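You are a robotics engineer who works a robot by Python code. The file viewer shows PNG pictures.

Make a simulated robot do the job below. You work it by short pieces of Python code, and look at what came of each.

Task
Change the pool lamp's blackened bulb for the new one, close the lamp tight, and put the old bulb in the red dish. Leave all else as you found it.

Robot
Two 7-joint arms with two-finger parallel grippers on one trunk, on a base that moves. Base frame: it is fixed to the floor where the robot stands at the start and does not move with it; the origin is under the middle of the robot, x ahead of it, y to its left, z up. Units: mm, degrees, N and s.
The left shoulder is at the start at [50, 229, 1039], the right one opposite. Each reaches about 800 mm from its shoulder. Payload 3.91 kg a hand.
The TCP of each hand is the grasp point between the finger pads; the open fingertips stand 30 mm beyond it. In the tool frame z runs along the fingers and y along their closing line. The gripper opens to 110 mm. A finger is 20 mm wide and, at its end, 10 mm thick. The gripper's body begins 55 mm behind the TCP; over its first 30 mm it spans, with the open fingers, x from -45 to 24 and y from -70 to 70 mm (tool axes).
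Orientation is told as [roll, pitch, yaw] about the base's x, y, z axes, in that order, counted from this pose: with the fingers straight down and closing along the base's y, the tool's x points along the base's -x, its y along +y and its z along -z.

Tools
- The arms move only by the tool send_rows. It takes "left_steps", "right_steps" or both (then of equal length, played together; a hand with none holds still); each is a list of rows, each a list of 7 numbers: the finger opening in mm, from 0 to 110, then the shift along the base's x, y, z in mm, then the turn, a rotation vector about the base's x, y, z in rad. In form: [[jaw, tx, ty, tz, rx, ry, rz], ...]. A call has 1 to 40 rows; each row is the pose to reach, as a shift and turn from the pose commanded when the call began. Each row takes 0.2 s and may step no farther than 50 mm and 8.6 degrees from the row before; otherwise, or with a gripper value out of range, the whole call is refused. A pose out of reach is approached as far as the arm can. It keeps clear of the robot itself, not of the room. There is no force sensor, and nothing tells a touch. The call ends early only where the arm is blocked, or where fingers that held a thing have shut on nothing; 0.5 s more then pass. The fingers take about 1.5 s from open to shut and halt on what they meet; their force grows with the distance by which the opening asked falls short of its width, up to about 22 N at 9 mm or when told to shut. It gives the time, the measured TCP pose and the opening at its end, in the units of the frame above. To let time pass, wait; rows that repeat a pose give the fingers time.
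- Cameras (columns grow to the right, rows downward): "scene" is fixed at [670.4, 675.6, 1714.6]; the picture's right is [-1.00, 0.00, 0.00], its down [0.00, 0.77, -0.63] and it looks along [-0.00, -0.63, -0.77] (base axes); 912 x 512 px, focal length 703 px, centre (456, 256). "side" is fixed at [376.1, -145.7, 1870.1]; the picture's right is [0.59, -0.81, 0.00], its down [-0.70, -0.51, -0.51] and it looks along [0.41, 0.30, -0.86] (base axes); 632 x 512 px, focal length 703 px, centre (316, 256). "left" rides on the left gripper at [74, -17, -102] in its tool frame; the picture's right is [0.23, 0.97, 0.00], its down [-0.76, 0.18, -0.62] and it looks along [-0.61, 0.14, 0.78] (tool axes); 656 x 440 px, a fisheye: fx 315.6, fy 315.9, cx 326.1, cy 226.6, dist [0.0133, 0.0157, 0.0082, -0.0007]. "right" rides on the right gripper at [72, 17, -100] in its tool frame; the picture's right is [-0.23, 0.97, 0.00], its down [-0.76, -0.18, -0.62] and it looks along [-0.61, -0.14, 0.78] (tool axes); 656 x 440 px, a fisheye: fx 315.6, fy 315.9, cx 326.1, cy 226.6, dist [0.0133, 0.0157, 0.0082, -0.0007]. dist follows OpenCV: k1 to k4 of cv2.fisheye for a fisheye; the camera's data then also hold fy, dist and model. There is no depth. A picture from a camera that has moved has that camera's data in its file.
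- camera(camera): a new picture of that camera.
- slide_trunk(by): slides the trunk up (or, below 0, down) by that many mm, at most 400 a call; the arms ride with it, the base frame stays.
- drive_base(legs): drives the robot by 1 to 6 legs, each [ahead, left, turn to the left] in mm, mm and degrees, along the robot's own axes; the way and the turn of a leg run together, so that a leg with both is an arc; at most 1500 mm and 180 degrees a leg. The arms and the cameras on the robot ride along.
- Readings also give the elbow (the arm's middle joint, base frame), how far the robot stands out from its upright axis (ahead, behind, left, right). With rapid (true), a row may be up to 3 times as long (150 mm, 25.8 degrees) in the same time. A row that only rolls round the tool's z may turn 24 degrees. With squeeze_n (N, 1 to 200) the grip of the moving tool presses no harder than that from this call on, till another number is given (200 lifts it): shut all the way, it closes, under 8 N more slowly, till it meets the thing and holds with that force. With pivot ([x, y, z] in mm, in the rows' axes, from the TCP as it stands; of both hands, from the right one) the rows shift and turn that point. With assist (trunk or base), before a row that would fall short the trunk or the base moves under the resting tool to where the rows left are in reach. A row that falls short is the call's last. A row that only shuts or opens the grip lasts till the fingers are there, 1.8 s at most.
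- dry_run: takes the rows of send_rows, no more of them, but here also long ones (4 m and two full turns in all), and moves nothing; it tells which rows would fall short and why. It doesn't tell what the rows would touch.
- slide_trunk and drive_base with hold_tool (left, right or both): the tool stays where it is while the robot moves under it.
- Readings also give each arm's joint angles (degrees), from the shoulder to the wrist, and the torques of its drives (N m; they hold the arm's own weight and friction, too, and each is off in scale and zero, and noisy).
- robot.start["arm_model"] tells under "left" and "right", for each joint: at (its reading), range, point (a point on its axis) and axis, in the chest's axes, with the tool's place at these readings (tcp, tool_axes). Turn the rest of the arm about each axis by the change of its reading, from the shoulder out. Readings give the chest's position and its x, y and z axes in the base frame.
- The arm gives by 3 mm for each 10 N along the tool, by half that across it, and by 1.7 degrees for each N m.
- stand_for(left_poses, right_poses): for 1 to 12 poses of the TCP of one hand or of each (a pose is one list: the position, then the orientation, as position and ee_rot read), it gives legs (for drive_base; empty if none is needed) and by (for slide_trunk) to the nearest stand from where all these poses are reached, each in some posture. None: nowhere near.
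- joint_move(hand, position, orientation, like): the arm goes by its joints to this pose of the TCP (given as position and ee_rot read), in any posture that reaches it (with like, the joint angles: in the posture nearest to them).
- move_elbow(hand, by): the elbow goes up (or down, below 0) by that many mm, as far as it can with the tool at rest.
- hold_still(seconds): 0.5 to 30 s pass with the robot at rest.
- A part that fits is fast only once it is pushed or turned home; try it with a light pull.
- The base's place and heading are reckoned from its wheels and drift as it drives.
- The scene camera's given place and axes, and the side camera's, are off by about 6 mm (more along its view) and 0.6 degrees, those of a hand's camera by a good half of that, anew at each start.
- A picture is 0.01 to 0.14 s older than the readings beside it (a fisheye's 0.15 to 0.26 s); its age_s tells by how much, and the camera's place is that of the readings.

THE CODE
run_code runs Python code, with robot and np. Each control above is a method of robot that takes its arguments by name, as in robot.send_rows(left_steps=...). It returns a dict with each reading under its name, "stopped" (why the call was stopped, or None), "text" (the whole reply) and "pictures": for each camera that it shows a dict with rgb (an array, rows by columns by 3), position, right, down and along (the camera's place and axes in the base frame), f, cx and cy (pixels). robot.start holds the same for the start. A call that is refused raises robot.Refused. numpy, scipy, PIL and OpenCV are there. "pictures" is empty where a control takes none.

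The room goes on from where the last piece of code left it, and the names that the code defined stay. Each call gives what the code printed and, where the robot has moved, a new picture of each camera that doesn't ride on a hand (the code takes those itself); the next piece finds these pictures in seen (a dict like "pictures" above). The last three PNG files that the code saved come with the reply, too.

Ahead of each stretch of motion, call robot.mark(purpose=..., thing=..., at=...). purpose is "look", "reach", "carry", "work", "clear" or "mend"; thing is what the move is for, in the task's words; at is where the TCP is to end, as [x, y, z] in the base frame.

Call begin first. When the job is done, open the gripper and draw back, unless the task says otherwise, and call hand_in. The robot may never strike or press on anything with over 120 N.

Request:
begin()

```text
The code runs in /workdir/runs/start0.
time: 0.0
left_position: [312.5, 159.4, 1151.6]
left_ee_rot: [0.0, 0.1, 0.0]
left_gripper_width: 109.9
left_joint angles: [133.5, 40.9, -83.2, 104.0, 133.6, -113.1, 74.5]
left_joint torques: [8.19, -1.94, 4.43, -4.17, 0.02, -0.03, -0.03]
left_elbow: [227.7, 419.6, 1212.0]
right_position: [326.7, -129.4, 1096.4]
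right_ee_rot: [0.0, -0.1, 0.0]
right_gripper_width: 110.0
right_joint angles: [113.1, 35.3, -67.5, 109.2, -57.4, 115.2, -94.7]
right_joint torques: [8.28, -1.27, 5.25, -1.9, 0.02, 0.02, 0.09]
right_elbow: [290.8, -390.7, 1151.5]
trunk travel left (down, up): [-259.0, 244.0]
robot x, y, heading: [0.6, 2.6, -0.1]
stands out: [373.0, 295.0, 480.0, 460.0]
chest position: [-0.3, 0.4, 1039.9]
chest axes: [[1.0, 0.0, 0.0], [0.0, 1.0, 0.0], [0.0, 0.0, 1.0]]
at 0 s; pictures: scene, side
```

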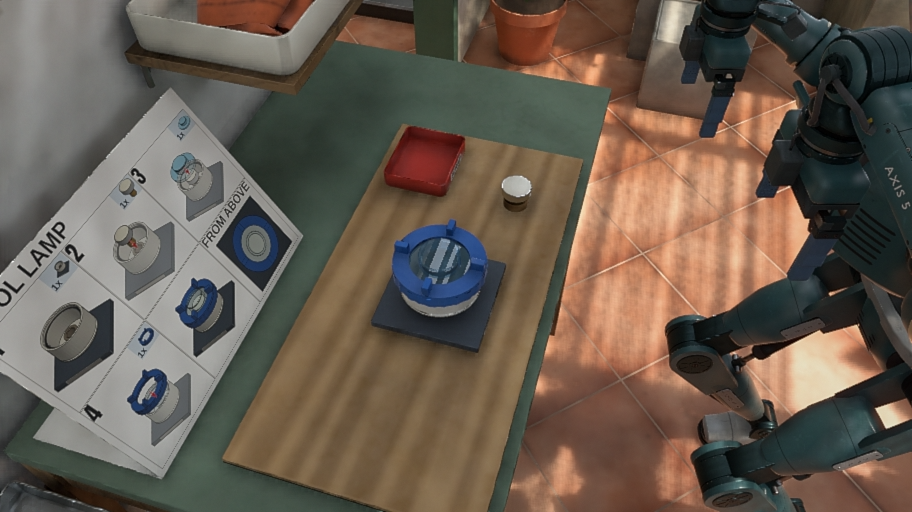

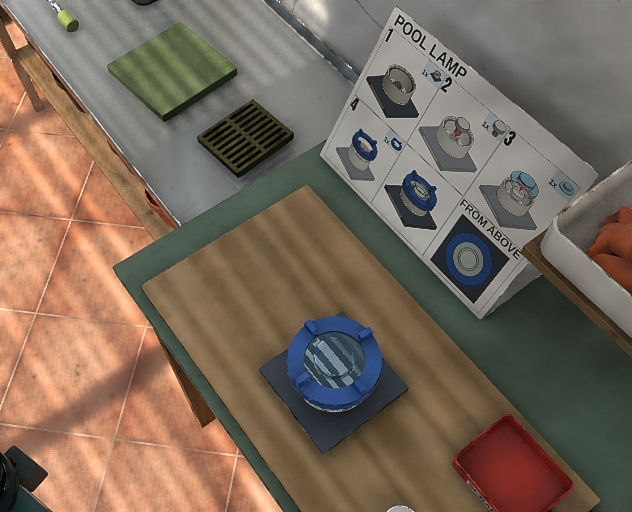

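```python
from PIL import Image
import cv2, json
print(robot.start.keys())
print(robot.start['text'])
print(robot.start['arm_model'])
P=robot.start['pictures']
for k,v in P.items(): print(k,{a:b for a,b in v.items() if a!='rgb'})
def crop(p,box,s,name):
    im=Image.fromarray(p['rgb']).crop(box); im=im.resize((int(im.width*s),int(im.height*s)),Image.LANCZOS); im.save(name)
crop(P['scene'],(0,80,320,490),3,'a.png')
crop(P['side'],(310,0,610,330),4,'b.png')
crop(P['scene'],(350,110,570,360),5,'c.png')
```

```text
dict_keys(['stopped', 'text', 'time', 'left_position', 'left_ee_rot', 'left_gripper_width', 'left_joint angles', 'left_joint torques', 'left_elbow', 'right_position', 'right_ee_rot', 'right_gripper_width', 'right_joint angles', 'right_joint torques', 'right_elbow', 'trunk travel left (down, up)', 'robot x, y, heading', 'stands out', 'chest position', 'chest axes', 'pictures', 'arm_model'])
time: 0.0
left_position: [312.5, 159.4, 1151.6]
left_ee_rot: [0.0, 0.1, 0.0]
left_gripper_width: 109.9
left_joint angles: [133.5, 40.9, -83.2, 104.0, 133.6, -113.1, 74.5]
left_joint torques: [8.19, -1.94, 4.43, -4.17, 0.02, -0.03, -0.03]
left_elbow: [227.7, 419.6, 1212.0]
right_position: [326.7, -129.4, 1096.4]
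right_ee_rot: [0.0, -0.1, 0.0]
right_gripper_width: 110.0
right_joint angles: [113.1, 35.3, -67.5, 109.2, -57.4, 115.2, -94.7]
right_joint torques: [8.28, -1.27, 5.25, -1.9, 0.02, 0.02, 0.09]
right_elbow: [290.8, -390.7, 1151.5]
trunk travel left (down, up): [-259.0, 244.0]
robot x, y, heading: [0.6, 2.6, -0.1]
stands out: [373.0, 295.0, 480.0, 460.0]
chest position: [-0.3, 0.4, 1039.9]
chest axes: [[1.0, 0.0, 0.0], [0.0, 1.0, 0.0], [0.0, 0.0, 1.0]]
{'left': {'at': [133.54, 40.94, -83.16, 103.96, 133.6, -113.13, 74.48], 'range': [[-66.0, 170.0], [-23.0, 147.0], [-147.0, 147.0], [2.0, 144.0], [-164.0, 164.0], [-115.0, 115.0], [-172.0, 172.0]], 'point': [[50.0, 164.6, 0.0], [50.0, 229.0, 0.0], [100.9, 289.9, 48.4], [227.5, 417.2, 172.0], [263.7, 341.2, 222.4], [313.9, 160.5, 302.6], [313.9, 160.4, 247.6]], 'axis': [[0.0, -1.0, 0.0], [-0.6888, 0.0, 0.7249], [-0.5476, -0.6553, -0.5203], [0.7405, -0.0899, -0.6661], [-0.2461, 0.8859, -0.3932], [-0.9636, -0.2675, 0.0003], [0.0002, 0.0005, 1.0]], 'slides': [False, False, False, False, False, False, False], 'tcp': [313.8, 160.4, 112.6], 'tool_axes': [[-1.0, 0.0, 0.0002], [0.0, 1.0, -0.0005], [-0.0002, -0.0005, -1.0]]}, 'right': {'at': [113.12, 35.31, -67.47, 109.22, -57.4, 115.16, -94.72], 'range': [[-66.0, 170.0], [-23.0, 147.0], [-147.0, 147.0], [2.0, 144.0], [-164.0, 164.0], [-115.0, 115.0], [-172.0, 172.0]], 'point': [[50.0, -164.6, 0.0], [50.0, -229.0, 0.0], [119.8, -282.8, 29.8], [289.5, -393.1, 110.6], [313.0, -312.5, 161.2], [328.2, -128.4, 247.9], [328.2, -128.4, 192.9]], 'axis': [[0.0, -1.0, 0.0], [0.3927, 0.0, -0.9197], [0.7505, -0.578, 0.3205], [-0.5664, -0.3127, 0.7625], [0.0744, 0.902, 0.4252], [-0.9966, 0.0822, 0.0], [0.0, 0.0, -1.0]], 'slides': [False, False, False, False, False, False, False], 'tcp': [328.2, -128.4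, 57.9], 'tool_axes': [[-1.0, 0.0, 0.0], [0.0, 1.0, 0.0], [0.0, 0.0, -1.0]]}}
scene {'position': array([ 670.4,  675.6, 1714.6]), 'right': array([-1.    ,  0.0024,  0.    ]), 'down': array([ 0.0019,  0.7735, -0.6338]), 'along': array([-0.0015, -0.6338, -0.7735]), 'f': 703.4, 'cx': 456.0, 'cy': 256.0, 'age_s': 0.076}
right {'position': array([ 254.2, -111.6, 1197.3]), 'right': array([2.272e-01, 9.738e-01, 2.000e-04]), 'down': array([ 0.7623, -0.1779,  0.6223]), 'along': array([ 0.6061, -0.1412, -0.7828]), 'f': 315.6, 'cx': 326.1, 'cy': 226.6, 'fy': 315.9, 'dist': array([ 0.0133,  0.0157,  0.0082, -0.0007]), 'model': 'fisheye', 'age_s': 0.221}
left {'position': array([ 240.9,  143.7, 1254.4]), 'right': array([-2.263e-01,  9.741e-01, -2.000e-04]), 'down': array([0.7613, 0.1771, 0.6238]), 'along': array([ 0.6075,  0.141 , -0.7817]), 'f': 315.6, 'cx': 326.1, 'cy': 226.6, 'fy': 315.9, 'dist': array([ 0.0133,  0.0157,  0.0082, -0.0007]), 'model': 'fisheye', 'age_s': 0.211}
side {'position': array([ 376.1, -145.7, 1870.1]), 'right': array([ 0.5879, -0.8089,  0.    ]), 'down': array([-0.6973, -0.5068, -0.5069]), 'along': array([ 0.4101,  0.298 , -0.862 ]), 'f': 703.4, 'cx': 316.0, 'cy': 256.0, 'age_s': 0.078}
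at 0 s; pictures: a.png, b.png, c.png
```

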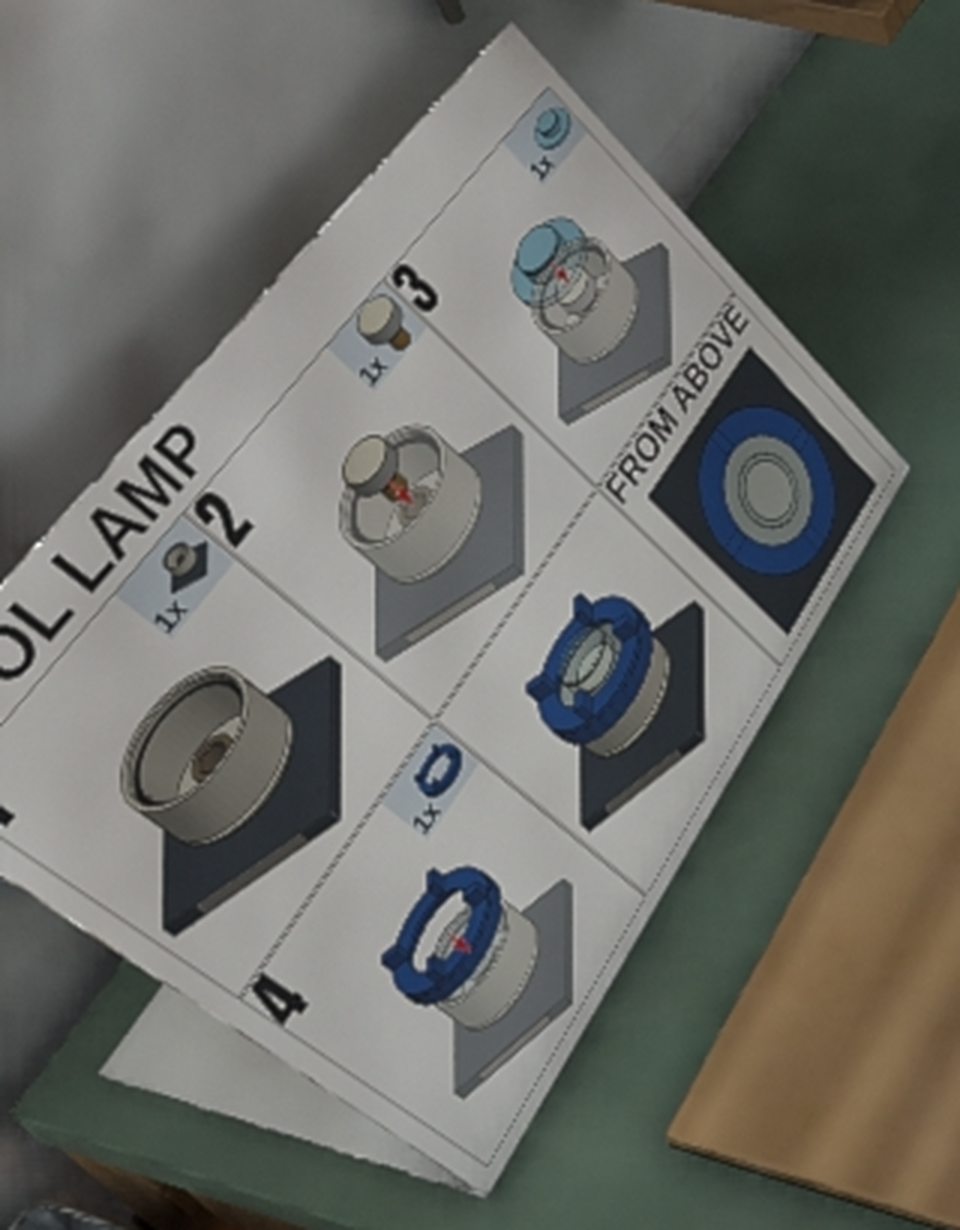

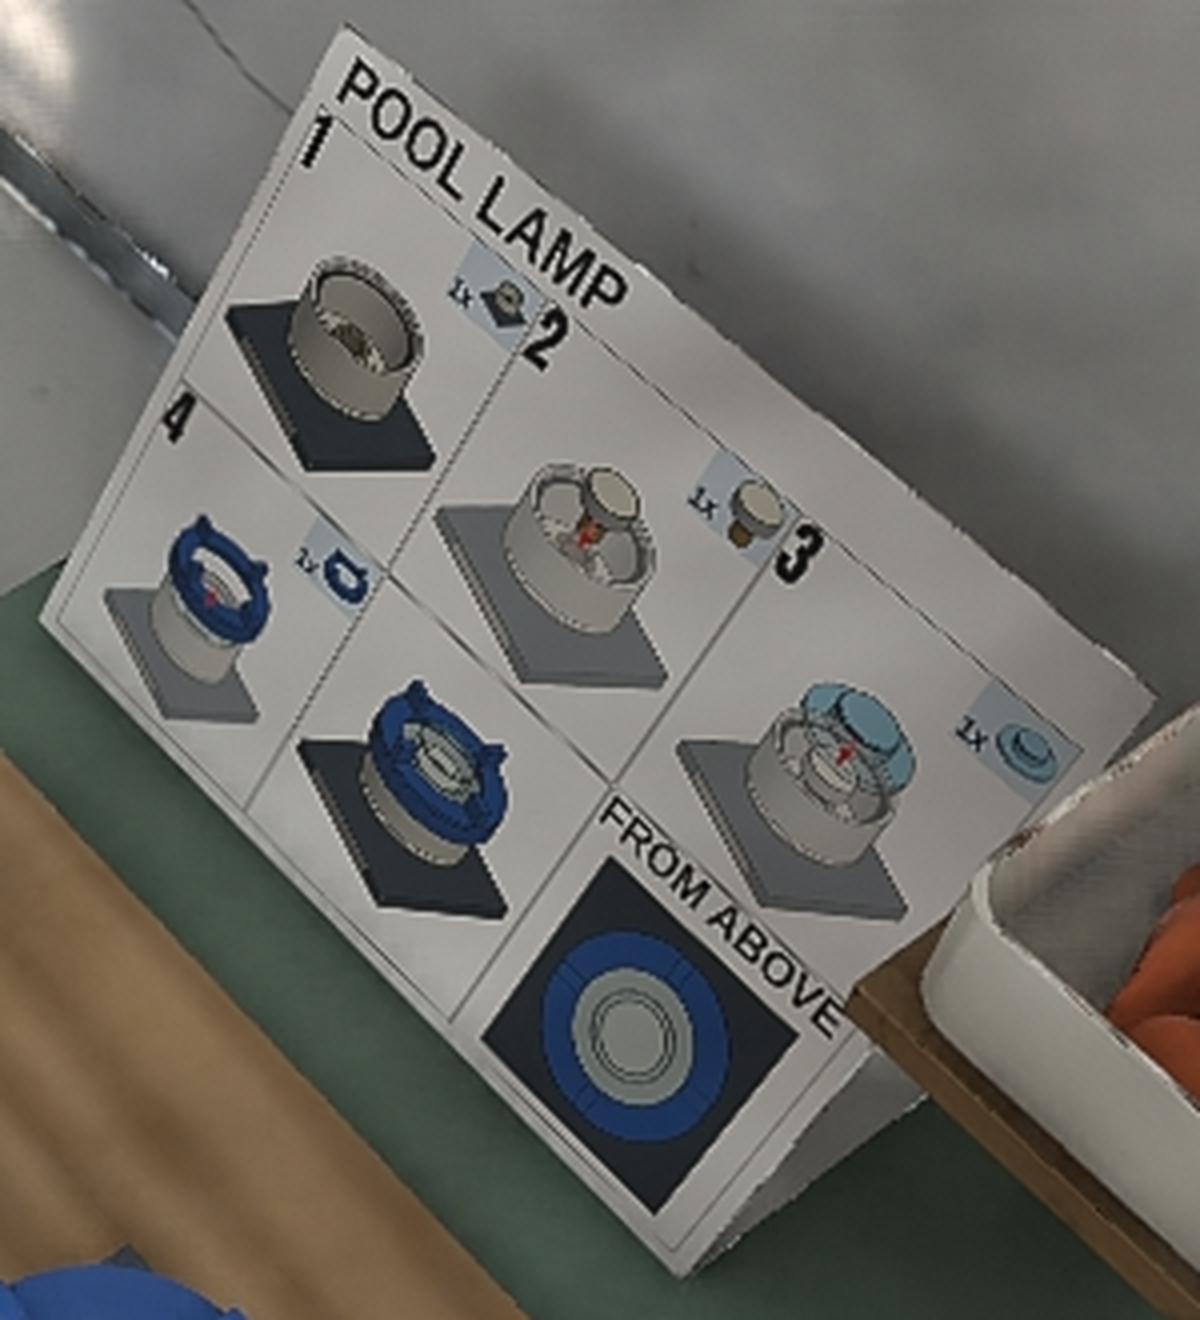

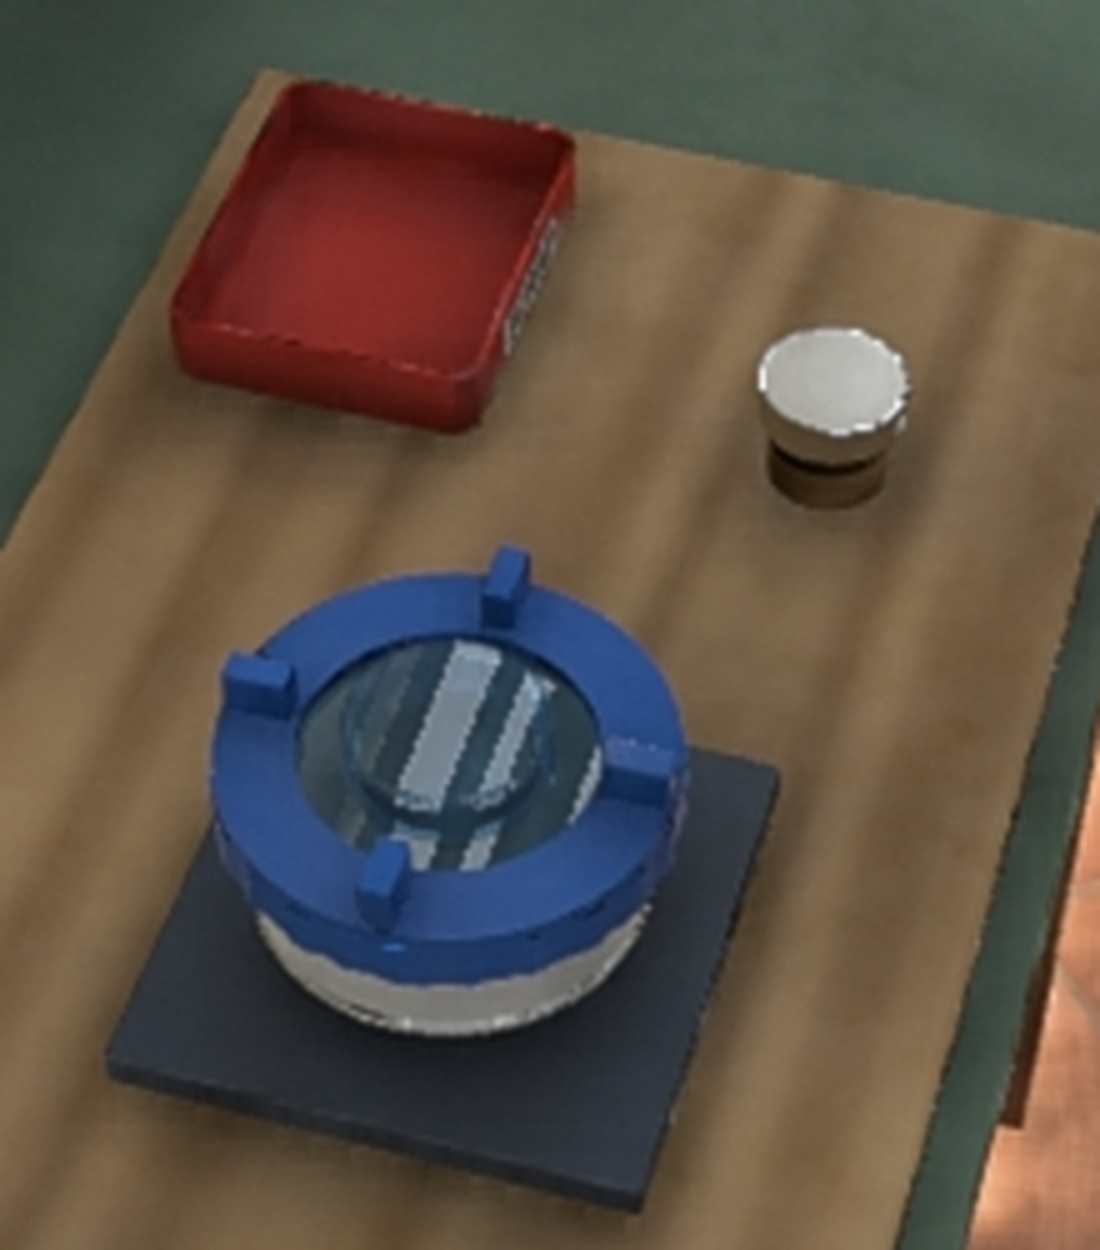

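```python
crop(P['left'],(0,0,656,440),2,'a.png')
crop(P['right'],(0,0,656,440),2,'b.png')
crop(P['side'],(250,300,430,512),6,'c.png')
```

```text
at 0 s; pictures: a.png, b.png, c.png
```

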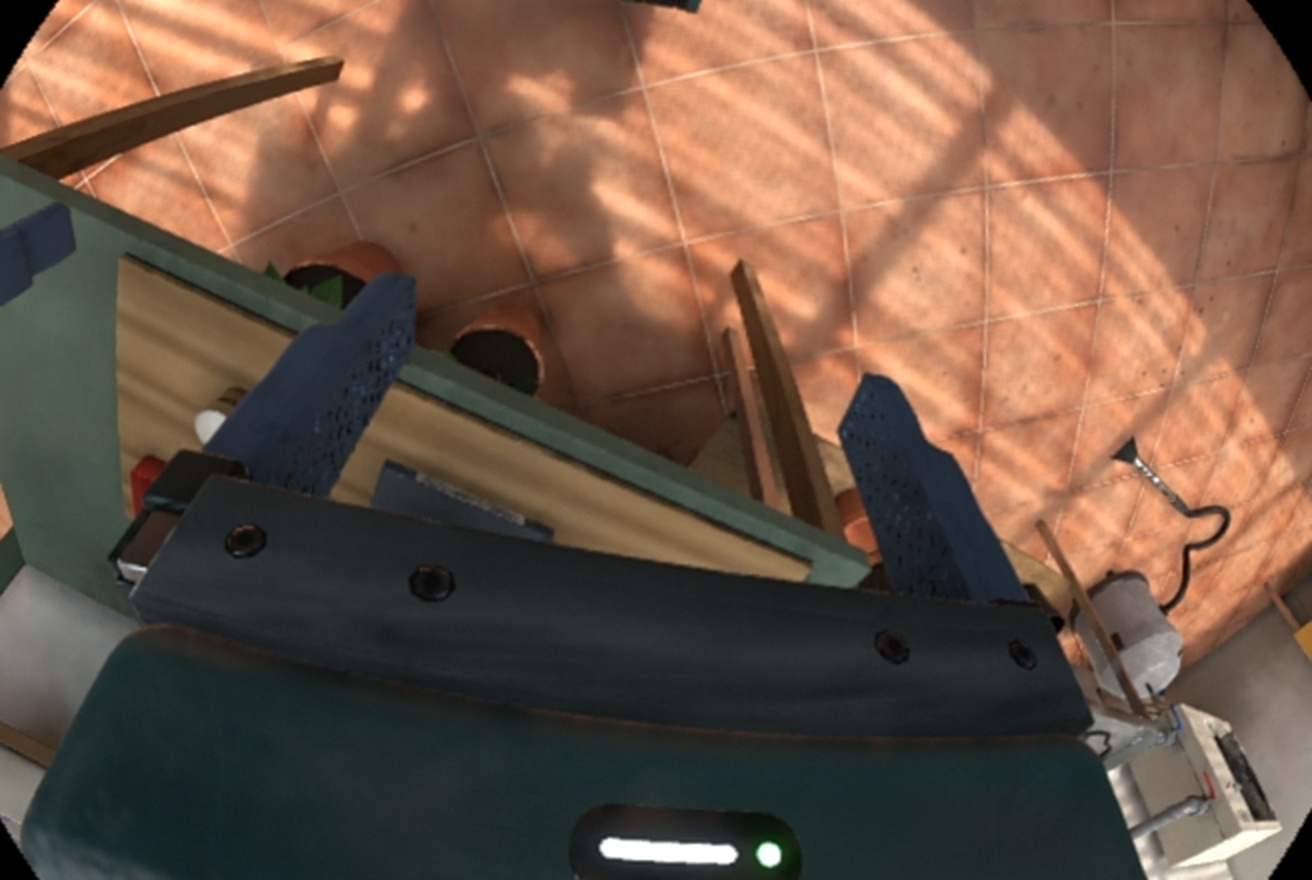

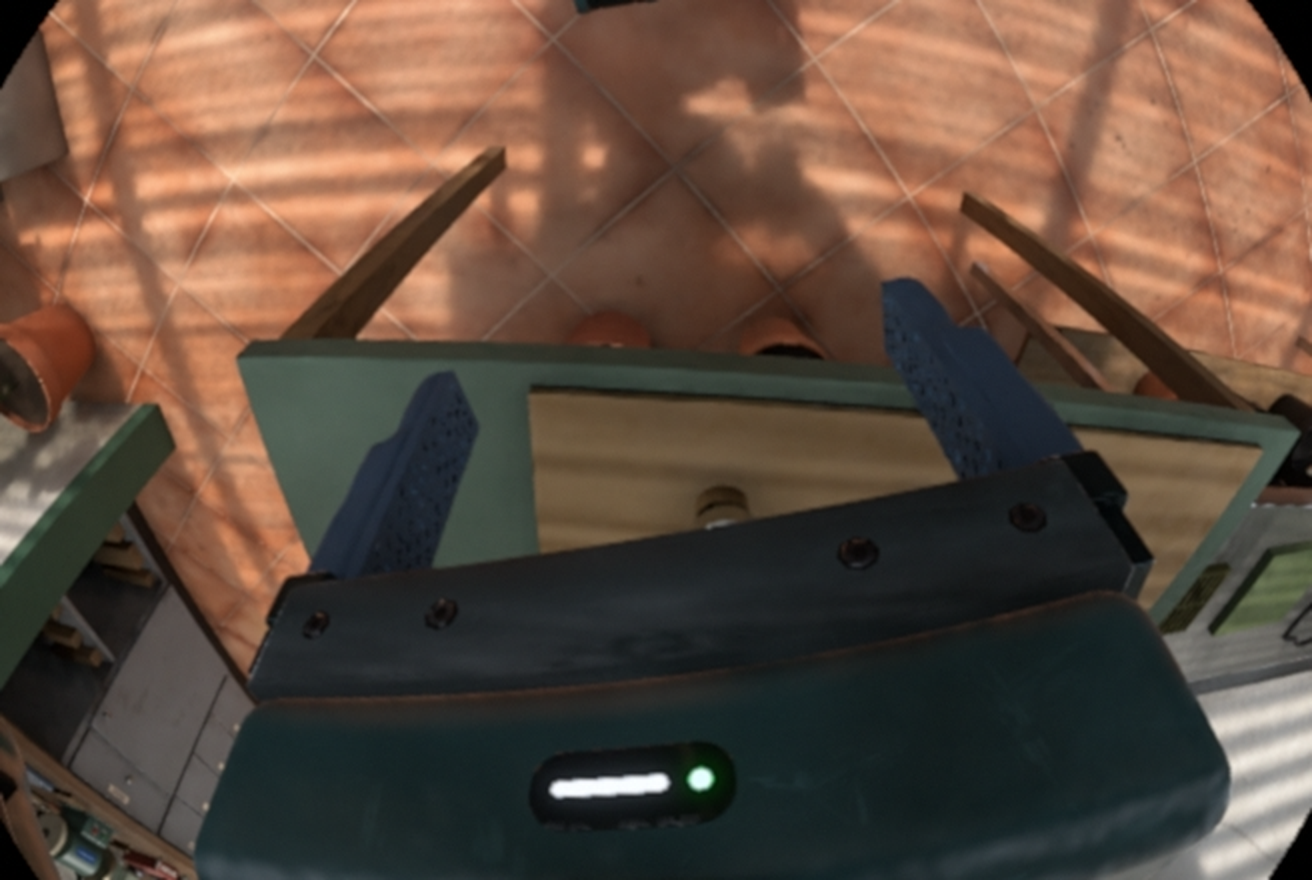

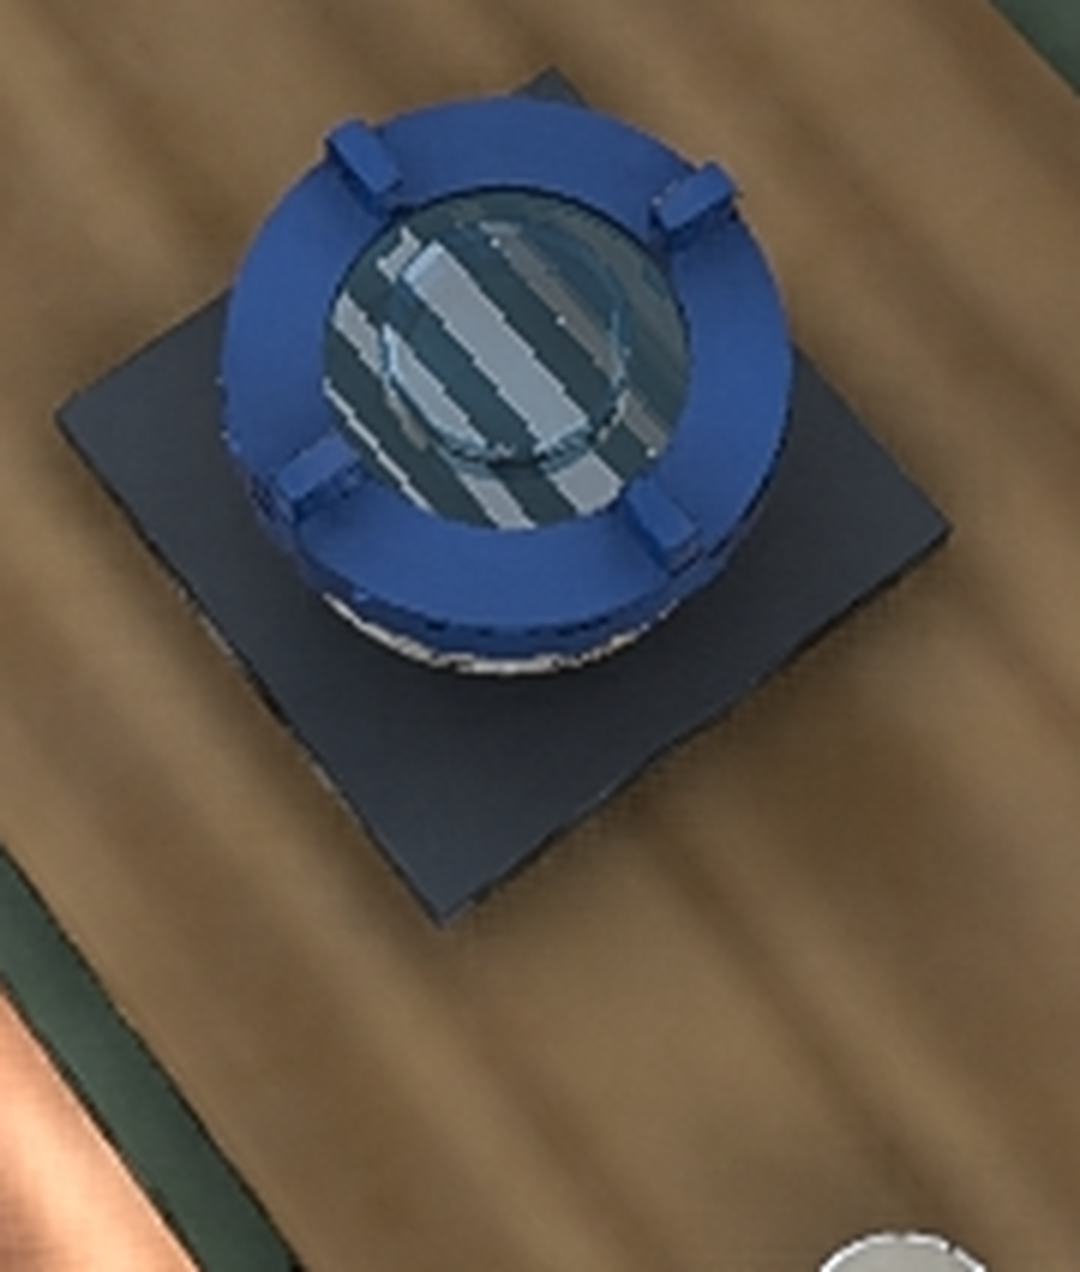

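```python
from scipy.spatial.transform import Rotation as R
from scipy.optimize import least_squares
def ray(p,u,v):
    if p.get('model')=='fisheye':
        K=np.array([[p['f'],0,p['cx']],[0,p['fy'],p['cy']],[0,0,1]])
        x,y=cv2.fisheye.undistortPoints(np.array([[[u,v]]],float),K,np.array(p['dist']))[0,0]
    else:
        x=(u-p['cx'])/p['f']; y=(v-p['cy'])/p['f']
    d=x*p['right']+y*p['down']+p['along']
    return np.array(p['position'],float),d/np.linalg.norm(d)
def proj(p,X):
    X=np.atleast_2d(X)-p['position']
    c=np.stack([X@p['right'],X@p['down'],X@p['along']],1)
    if p.get('model')=='fisheye':
        r=np.hypot(c[:,0],c[:,1]); th=np.arctan2(r,c[:,2]); k=p['dist']
        td=th*(1+k[0]*th**2+k[1]*th**4+k[2]*th**6+k[3]*th**8)
        return np.stack([p['cx']+p['f']*td*c[:,0]/r,p['cy']+p['fy']*td*c[:,1]/r],1)
    return np.stack([p['cx']+p['f']*c[:,0]/c[:,2],p['cy']+p['f']*c[:,1]/c[:,2]],1)
def tri(*obs):
    A=np.zeros((3,3));b=np.zeros(3);rs=[]
    for p,u,v in obs:
        o,d=ray(p,u,v);M=np.eye(3)-np.outer(d,d);A+=M;b+=M@o;rs.append((o,M))
    X=np.linalg.solve(A,b)
    return X.round(1),[round(float(np.linalg.norm(M@(X-o))),1) for o,M in rs]
def onz(p,u,v,z):
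    o,d=ray(p,u,v);return o+d*(z-o[2])/d[2]
sc=lambda X,Y:(P['scene'],350+X/5,110+Y/5)
sd=lambda X,Y:(P['side'],250+X/6,300+Y/6)
pairs={'pl++':((108,1058),(553,67)),'pl-+':((643,1193),(55,412)),'pl--':((778,768),(443,920)),
'lug+x':((258,668),(693,195)),'lug+y':((385,866),(362,158)),'lug-x':((640,757),(312,472)),'lug-y':((507,570),(660,522))}
for k,(a,b) in pairs.items(): print(k,tri(sc(*a),sd(*b)))
for k,a,b in [('board++',(223,460),(307,185)),('board+-',(403,124),(599,501)),('card1',(171,88),(599,174)),('card2',(303,236),(481,319)),('card3',(162,478),(320,155)),('shelf',(296,85),(523,246))]:
    print(k,tri((P['scene'],*a),(P['side'],*b)))
crop(P['side'],(370,390,632,512),5,'c.png')
```

```text
pl++ (array([791.7, 106.9, 873. ]), [1.5, 1.5])
pl-+ (array([639.4, 152.9, 873.7]), [1.8, 1.8])
pl-- (array([5.941e+02, 5.000e-01, 8.729e+02]), [1.5, 1.5])
lug+x (array([745.9,  38.1, 964.8]), [1.0, 1.0])
lug+y (array([708.7, 106.6, 963.4]), [0.9, 0.9])
lug-x (array([639.4,  69.7, 963.8]), [0.7, 0.7])
lug-y (array([ 6.761e+02, -3.000e-01,  9.627e+02]), [0.8, 0.8])
board++ (array([968.8, 305.7, 852.2]), [0.9, 0.9])
board+- (array([ 767.7, -343.8,  859. ]), [1.4, 1.4])
card1 (array([1060.3, -115.8, 1114.3]), [0.7, 0.7])
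card2 (array([918.8, -74.8, 852.1]), [1.8, 1.8])
card3 (array([1041.1,  328.2,  848.7]), [0.3, 0.3])
shelf (array([ 880.8,  -88.2, 1140.3]), [1.3, 1.3])
at 0 s; pictures: c.png
```

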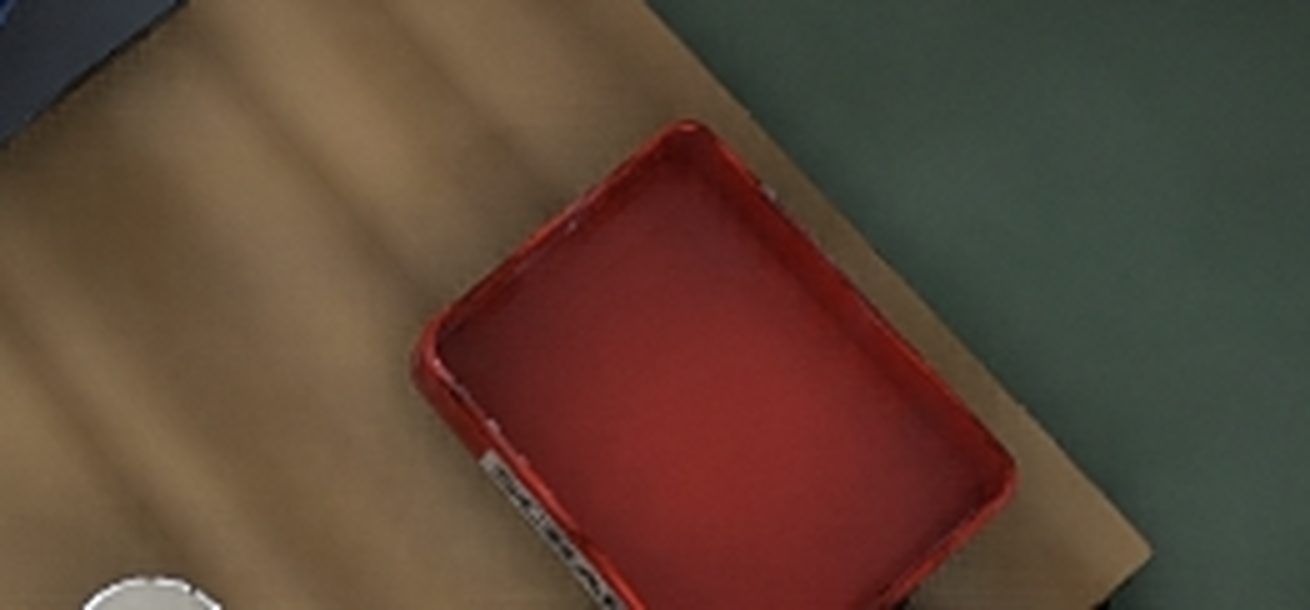

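```python
def fitcircle(obs,x0,fix={}):
    names=['x','y','z','r']
    def full(q):
        v=list(q);return [fix[n] if n in fix else v.pop(0) for n in names]
    def f(q):
        x,y,z,r=full(q)
        return [np.hypot(*(onz(p,u,v,z)[:2]-[x,y]))-r for p,u,v in obs]
    s=least_squares(f,[a for n,a in zip(names,x0) if n not in fix])
    return np.round(full(s.x),1),round(float(np.sqrt(np.mean(s.fun**2))),2)
outer=[sc(*a) for a in [(212,760),(300,612),(440,572),(600,615),(688,750),(620,880),(450,940),(280,885)]]+[sd(*a) for a in [(222,360),(290,190),(510,97),(650,135),(793,360),(740,520),(510,626),(350,582)]]
inner=[sc(*a) for a in [(297,750),(350,660),(450,633),(560,668),(603,750),(560,838),(450,872),(340,835)]]+[sd(*a) for a in [(323,355),(360,252),(510,184),(620,220),(692,355),(655,462),(510,530),(400,497)]]
print(fitcircle(outer,[692,53,950,67]),fitcircle(inner,[692,53,950,44]))
knob=[sc(*a) for a in [(347,725),(450,812),(552,735),(380,790),(520,790)]]+[sd(*a) for a in [(385,340),(510,460),(628,340),(510,225),(420,420),(598,418)]]
print(fitcircle(knob,[692,53,950,30]))
bulb=[sc(*a) for a in [(758,380),(835,326),(910,383),(835,436),(780,342),(888,345),(888,420),(780,418)]]+[sd(*a) for a in [(822,1270),(850,1245),(900,1232),(950,1245),(984,1270)]]
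print(fitcircle(bulb,[580,-130,920,24]))
s2=lambda X,Y:(P['side'],370+X/5,390+Y/5)
print(tri(sc(176,315),s2(688,124)),tri(sc(475,378),s2(428,345)),tri(sc(298,84),s2(1012,468)))
print(onz(*sc(572,133),888))
print('holder',fitcircle([sc(*a) for a in [(768,470),(790,497),(828,507),(865,497),(886,472)]],[580,-130,860,20],{'z':861}))
print('housing bottom',fitcircle([sc(*a) for a in [(262,935),(330,1005),(450,1036),(570,1005),(645,925)]],[692,53,873,60],{'z':873}))
print('board',onz(P['scene'],583,159,860),onz(P['side'],143,286,860),'table',onz(P['scene'],611,88,853),onz(P['side'],113,266,853))
```

```text
(array([693.2,  54.1, 948.8,  66.3]), 1.14) (array([693. ,  54.2, 948.6,  43.1]), 1.33)
(array([692.9,  54.4, 956.9,  28.6]), 1.29)
(array([ 570.5, -138.9,  900.4,   25.2]), 1.15)
(array([ 788.9, -182.2,  889.4]), [1.7, 1.7]) (array([ 689.6, -153.3,  888.9]), [3.3, 3.3]) (array([ 753.3, -298.2,  891.8]), [2.9, 2.9])
[ 653.31409753 -274.08267695  888.        ]
holder (array([ 569.4, -139.1,  861. ,   20. ]), 0.19)
housing bottom (array([692.2,  38.9, 873. ,  61.3]), 0.02)
board [ 443.31111474 -246.18193314  860.        ] [645.61475882 397.6713346  860.        ] table [ 362.51235135 -457.29560633  853.        ] [645.84226136 467.74075921 853.        ]
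at 0 s; pictures: none, as the robot has not moved
```

```python
def avgpic(name,n=6):
    ps=[robot.camera(camera=name)['pictures'][name] for i in range(n)]
    p=dict(ps[-1]);p['rgb']=np.mean([q['rgb'].astype(float) for q in ps],0).round().astype(np.uint8);return p
S0=avgpic('scene');D0=avgpic('side')
c1=np.array([1060.3,-115.8,1114.3]);c2=np.array([918.8,-74.8,852.1]);c3=np.array([1041.1,328.2,848.7])
def rect(p,o,ex,ey,W,H):
    u,v=np.meshgrid((np.arange(W)+.5)/W,(np.arange(H)+.5)/H)
    X=o+u.reshape(-1,1)*ex+v.reshape(-1,1)*ey
    q=proj(p,X).reshape(H,W,2).astype(np.float32)-(0 if p.get('model') else .5)
    return cv2.remap(p['rgb'],q[...,0],q[...,1],cv2.INTER_LANCZOS4)
Image.fromarray(rect(S0,c1+c3-c2,c2-c3,c2-c1,1680,1200)).save('a.png')
Image.fromarray(rect(D0,c1+c3-c2,c2-c3,c2-c1,1680,1200)).save('b.png')
```

```text
at 0 s; pictures: a.png, b.png
```

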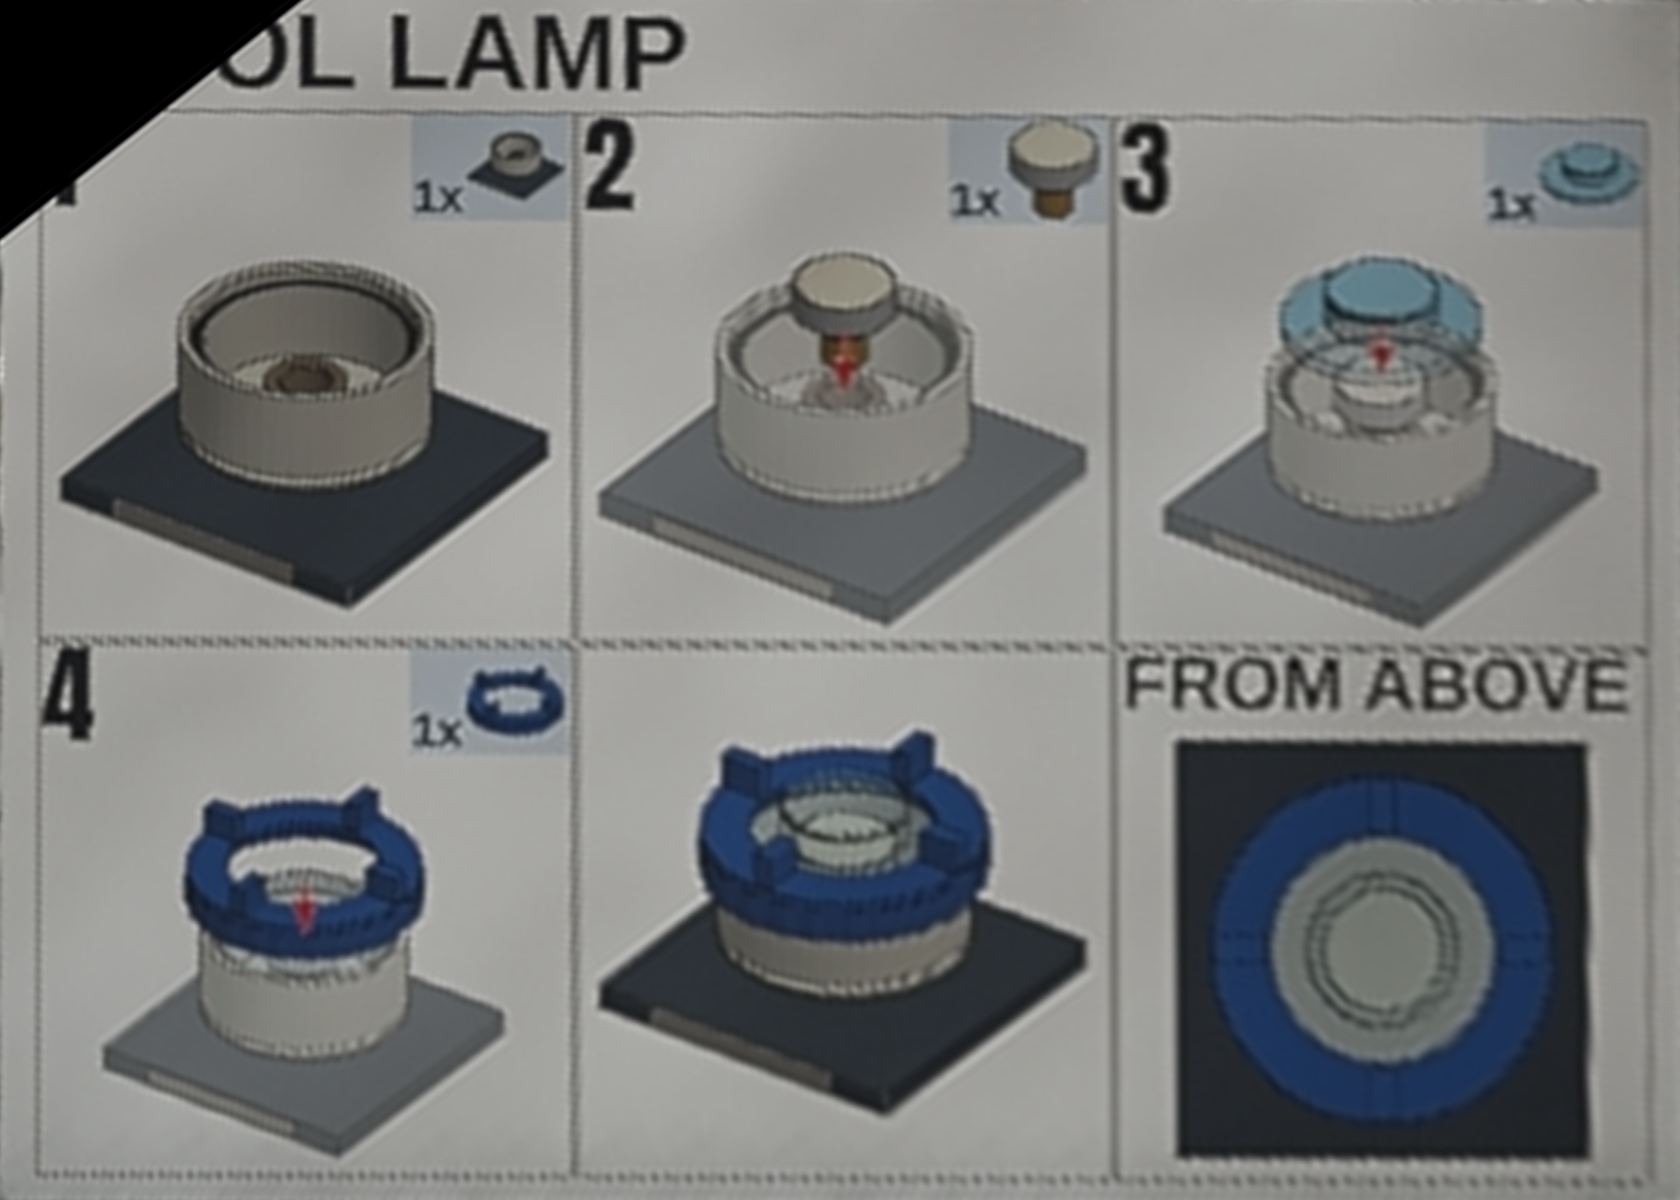

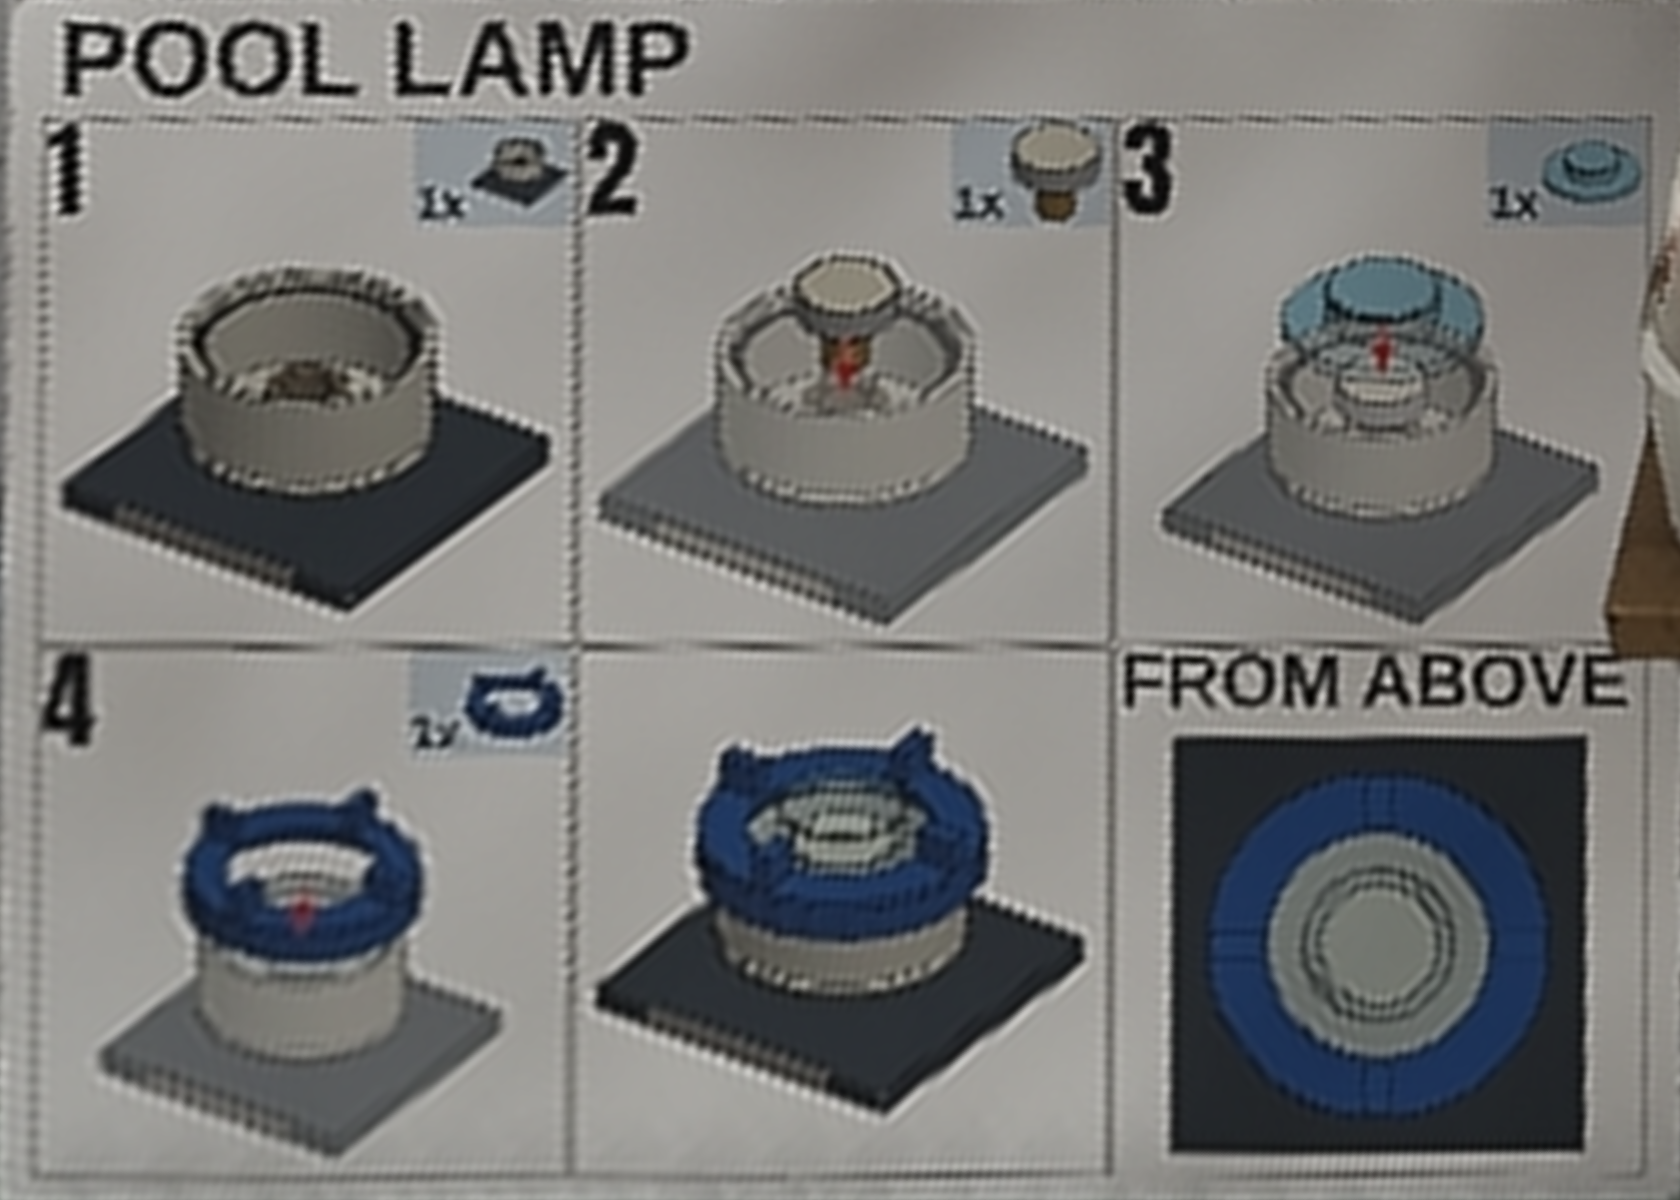

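```python
for n,(u,v) in {'pot1':(305,156),'pot2':(388,160),'legR':(249,76),'legL':(484,99),'foot':(305,3)}.items(): print(n,onz(P['right'],u,v,0).round())
AM=robot.start['arm_model']
def fk(h,q,allp=False):
    m=AM[h];Rm=np.eye(3);t=np.zeros(3);pts=[];axs=[]
    for i in range(7):
        a=np.array(m['axis'][i]);a=a/np.linalg.norm(a);p=np.array(m['point'][i])
        pts.append(Rm@p+t);axs.append(Rm@a)
        Ri=R.from_rotvec(a*np.radians(q[i]-m['at'][i])).as_matrix()
        t=Rm@(p-Ri@p)+t;Rm=Rm@Ri
    tcp=Rm@np.array(m['tcp'])+t;T=Rm@np.array(m['tool_axes']).T
    return (tcp,T,np.array(pts),np.array(axs)) if allp else (tcp,T)
T0=np.diag([-1.,1,-1])
def Rt(rpy): return R.from_euler('xyz',rpy,degrees=True).as_matrix()@T0
def ik(h,pos,rpy,chest,q0):
    lo,hi=np.array(AM[h]['range']).T
    def f(q):
        t,T=fk(h,q)
        return np.r_[t+chest-pos,200*R.from_matrix(T@Rt(rpy).T).as_rotvec(),0.01*(q-q0)[:6]]
    s=least_squares(f,np.clip(q0,lo+.1,hi-.1),bounds=(lo,hi));return s.x,np.linalg.norm(s.fun[:6])
C=np.array([693.,54.,980])
for chest in [np.array([230,0,1240.]),np.array([230,0,1180.])]:
    q=np.array(AM['left']['at']);print(chest)
    for yaw in list(range(-17,-230,-30))+list(range(-197,150,45)):
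        a=np.radians(yaw);pos=C+55*np.array([np.cos(a),np.sin(a),0])
        q,e=ik('left',pos,[0,0,yaw],chest,q);print(yaw,q.round(),round(e,1),(fk('left',q,1)[2][3]+chest).round())
print(robot.stand_for(left_poses=[[640,70,980,0,0,163],[677,1,980,0,0,-107],[746,38,980,0,0,-17],[709,107,980,0,0,73],[750,240,900,0,0,0]],right_poses=[[693,54,950,0,0,-90],[721,-227,920,0,0,-90],[570,-139,920,0,0,-90]])['text'])
```

```text
pot1 [ 795. -328.    0.]
pot2 [889.  10.   0.]
legR [ 411. -446.    0.]
legL [681. 450.   0.]
foot [ 204. -175.    0.]
[ 230.    0. 1240.]
-17 [  93.   13. -108.   75.   98.  -74.   44.] 0.0 [ 586.  280. 1251.]
-47 [  93.   10. -108.   76.   97.  -74.   18.] 0.0 [ 588.  266. 1251.]
-77 [  94.   10. -108.   82.   96.  -73.   -7.] 0.0 [ 588.  264. 1254.]
-107 [  95.   12. -108.   89.   95.  -73.  -31.] 0.0 [ 587.  274. 1258.]
-137 [  95.   16. -109.   97.   93.  -72.  -57.] 0.0 [ 583.  294. 1263.]
-167 [  96.   20. -110.  103.   92.  -71.  -86.] 0.0 [ 576.  320. 1266.]
-197 [  97.   25. -111.  106.   91.  -71. -118.] 0.0 [ 567.  345. 1268.]
-227 [  97.   29. -112.  105.   92.  -71. -153.] 0.0 [ 559.  362. 1268.]
-197 [  97.   25. -111.  106.   91.  -71. -118.] 0.0 [ 567.  345. 1268.]
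-152 [  96.   18. -110.  100.   93.  -71.  -71.] 0.0 [ 580.  306. 1264.]
-107 [  94.   12. -108.   89.   95.  -73.  -31.] 0.0 [ 587.  275. 1258.]
-62 [  93.   10. -108.   79.   97.  -74.    5.] 0.0 [ 588.  264. 1252.]
-17 [  93.   13. -108.   75.   98.  -74.   44.] 0.0 [ 586.  280. 1250.]
28 [  94.   20. -109.   81.   97.  -73.   87.] 0.0 [ 578.  317. 1254.]
73 [  96.   27. -110.   92.   94.  -72.  137.] 0.0 [ 564.  354. 1261.]
118 [ 122.   10. -147.  101.  129.  -42.  172.] 8.5 [ 550.  271. 1388.]
[ 230.    0. 1180.]
-17 [  99.   14. -106.   77.  102.  -79.   43.] 0.0 [ 583.  285. 1222.]
-47 [  99.   11. -105.   78.  102.  -79.   17.] 0.0 [ 585.  271. 1223.]
-77 [ 100.   11. -105.   83.  101.  -78.   -7.] 0.0 [ 584.  270. 1226.]
-107 [ 100.   13. -105.   91.  100.  -78.  -32.] 0.0 [ 582.  280. 1230.]
-137 [ 101.   17. -105.   98.   99.  -77.  -58.] 0.0 [ 577.  301. 1234.]
-167 [ 102.   22. -106.  104.   98.  -77.  -87.] 0.0 [ 569.  327. 1236.]
-197 [ 103.   27. -106.  107.   98.  -77. -119.] 0.0 [ 560.  352. 1237.]
-227 [ 103.   30. -107.  106.   98.  -77. -154.] 0.0 [ 552.  369. 1236.]
-197 [ 103.   27. -106.  107.   98.  -77. -119.] 0.0 [ 560.  352. 1237.]
-152 [ 102.   19. -105.  102.   99.  -77.  -72.] 0.0 [ 574.  313. 1235.]
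-107 [ 100.   13. -105.   91.  100.  -78.  -32.] 0.0 [ 582.  281. 1230.]
-62 [  99.   11. -105.   80.  101.  -79.    5.] 0.0 [ 585.  269. 1224.]
-17 [  99.   14. -105.   77.  102.  -79.   43.] 0.0 [ 583.  285. 1222.]
28 [ 100.   21. -106.   82.  101.  -79.   87.] 0.0 [ 573.  323. 1225.]
73 [ 101.   28. -107.   94.   99.  -78.  136.] 0.0 [ 558.  359. 1230.]
118 [ 131.   11. -146.  104.  133.  -46.  172.] 0.0 [ 523.  277. 1368.]
legs: [[300.0, 0.0, 0.0]]
by: 0.0
at 0 s; pictures: scene, side
```

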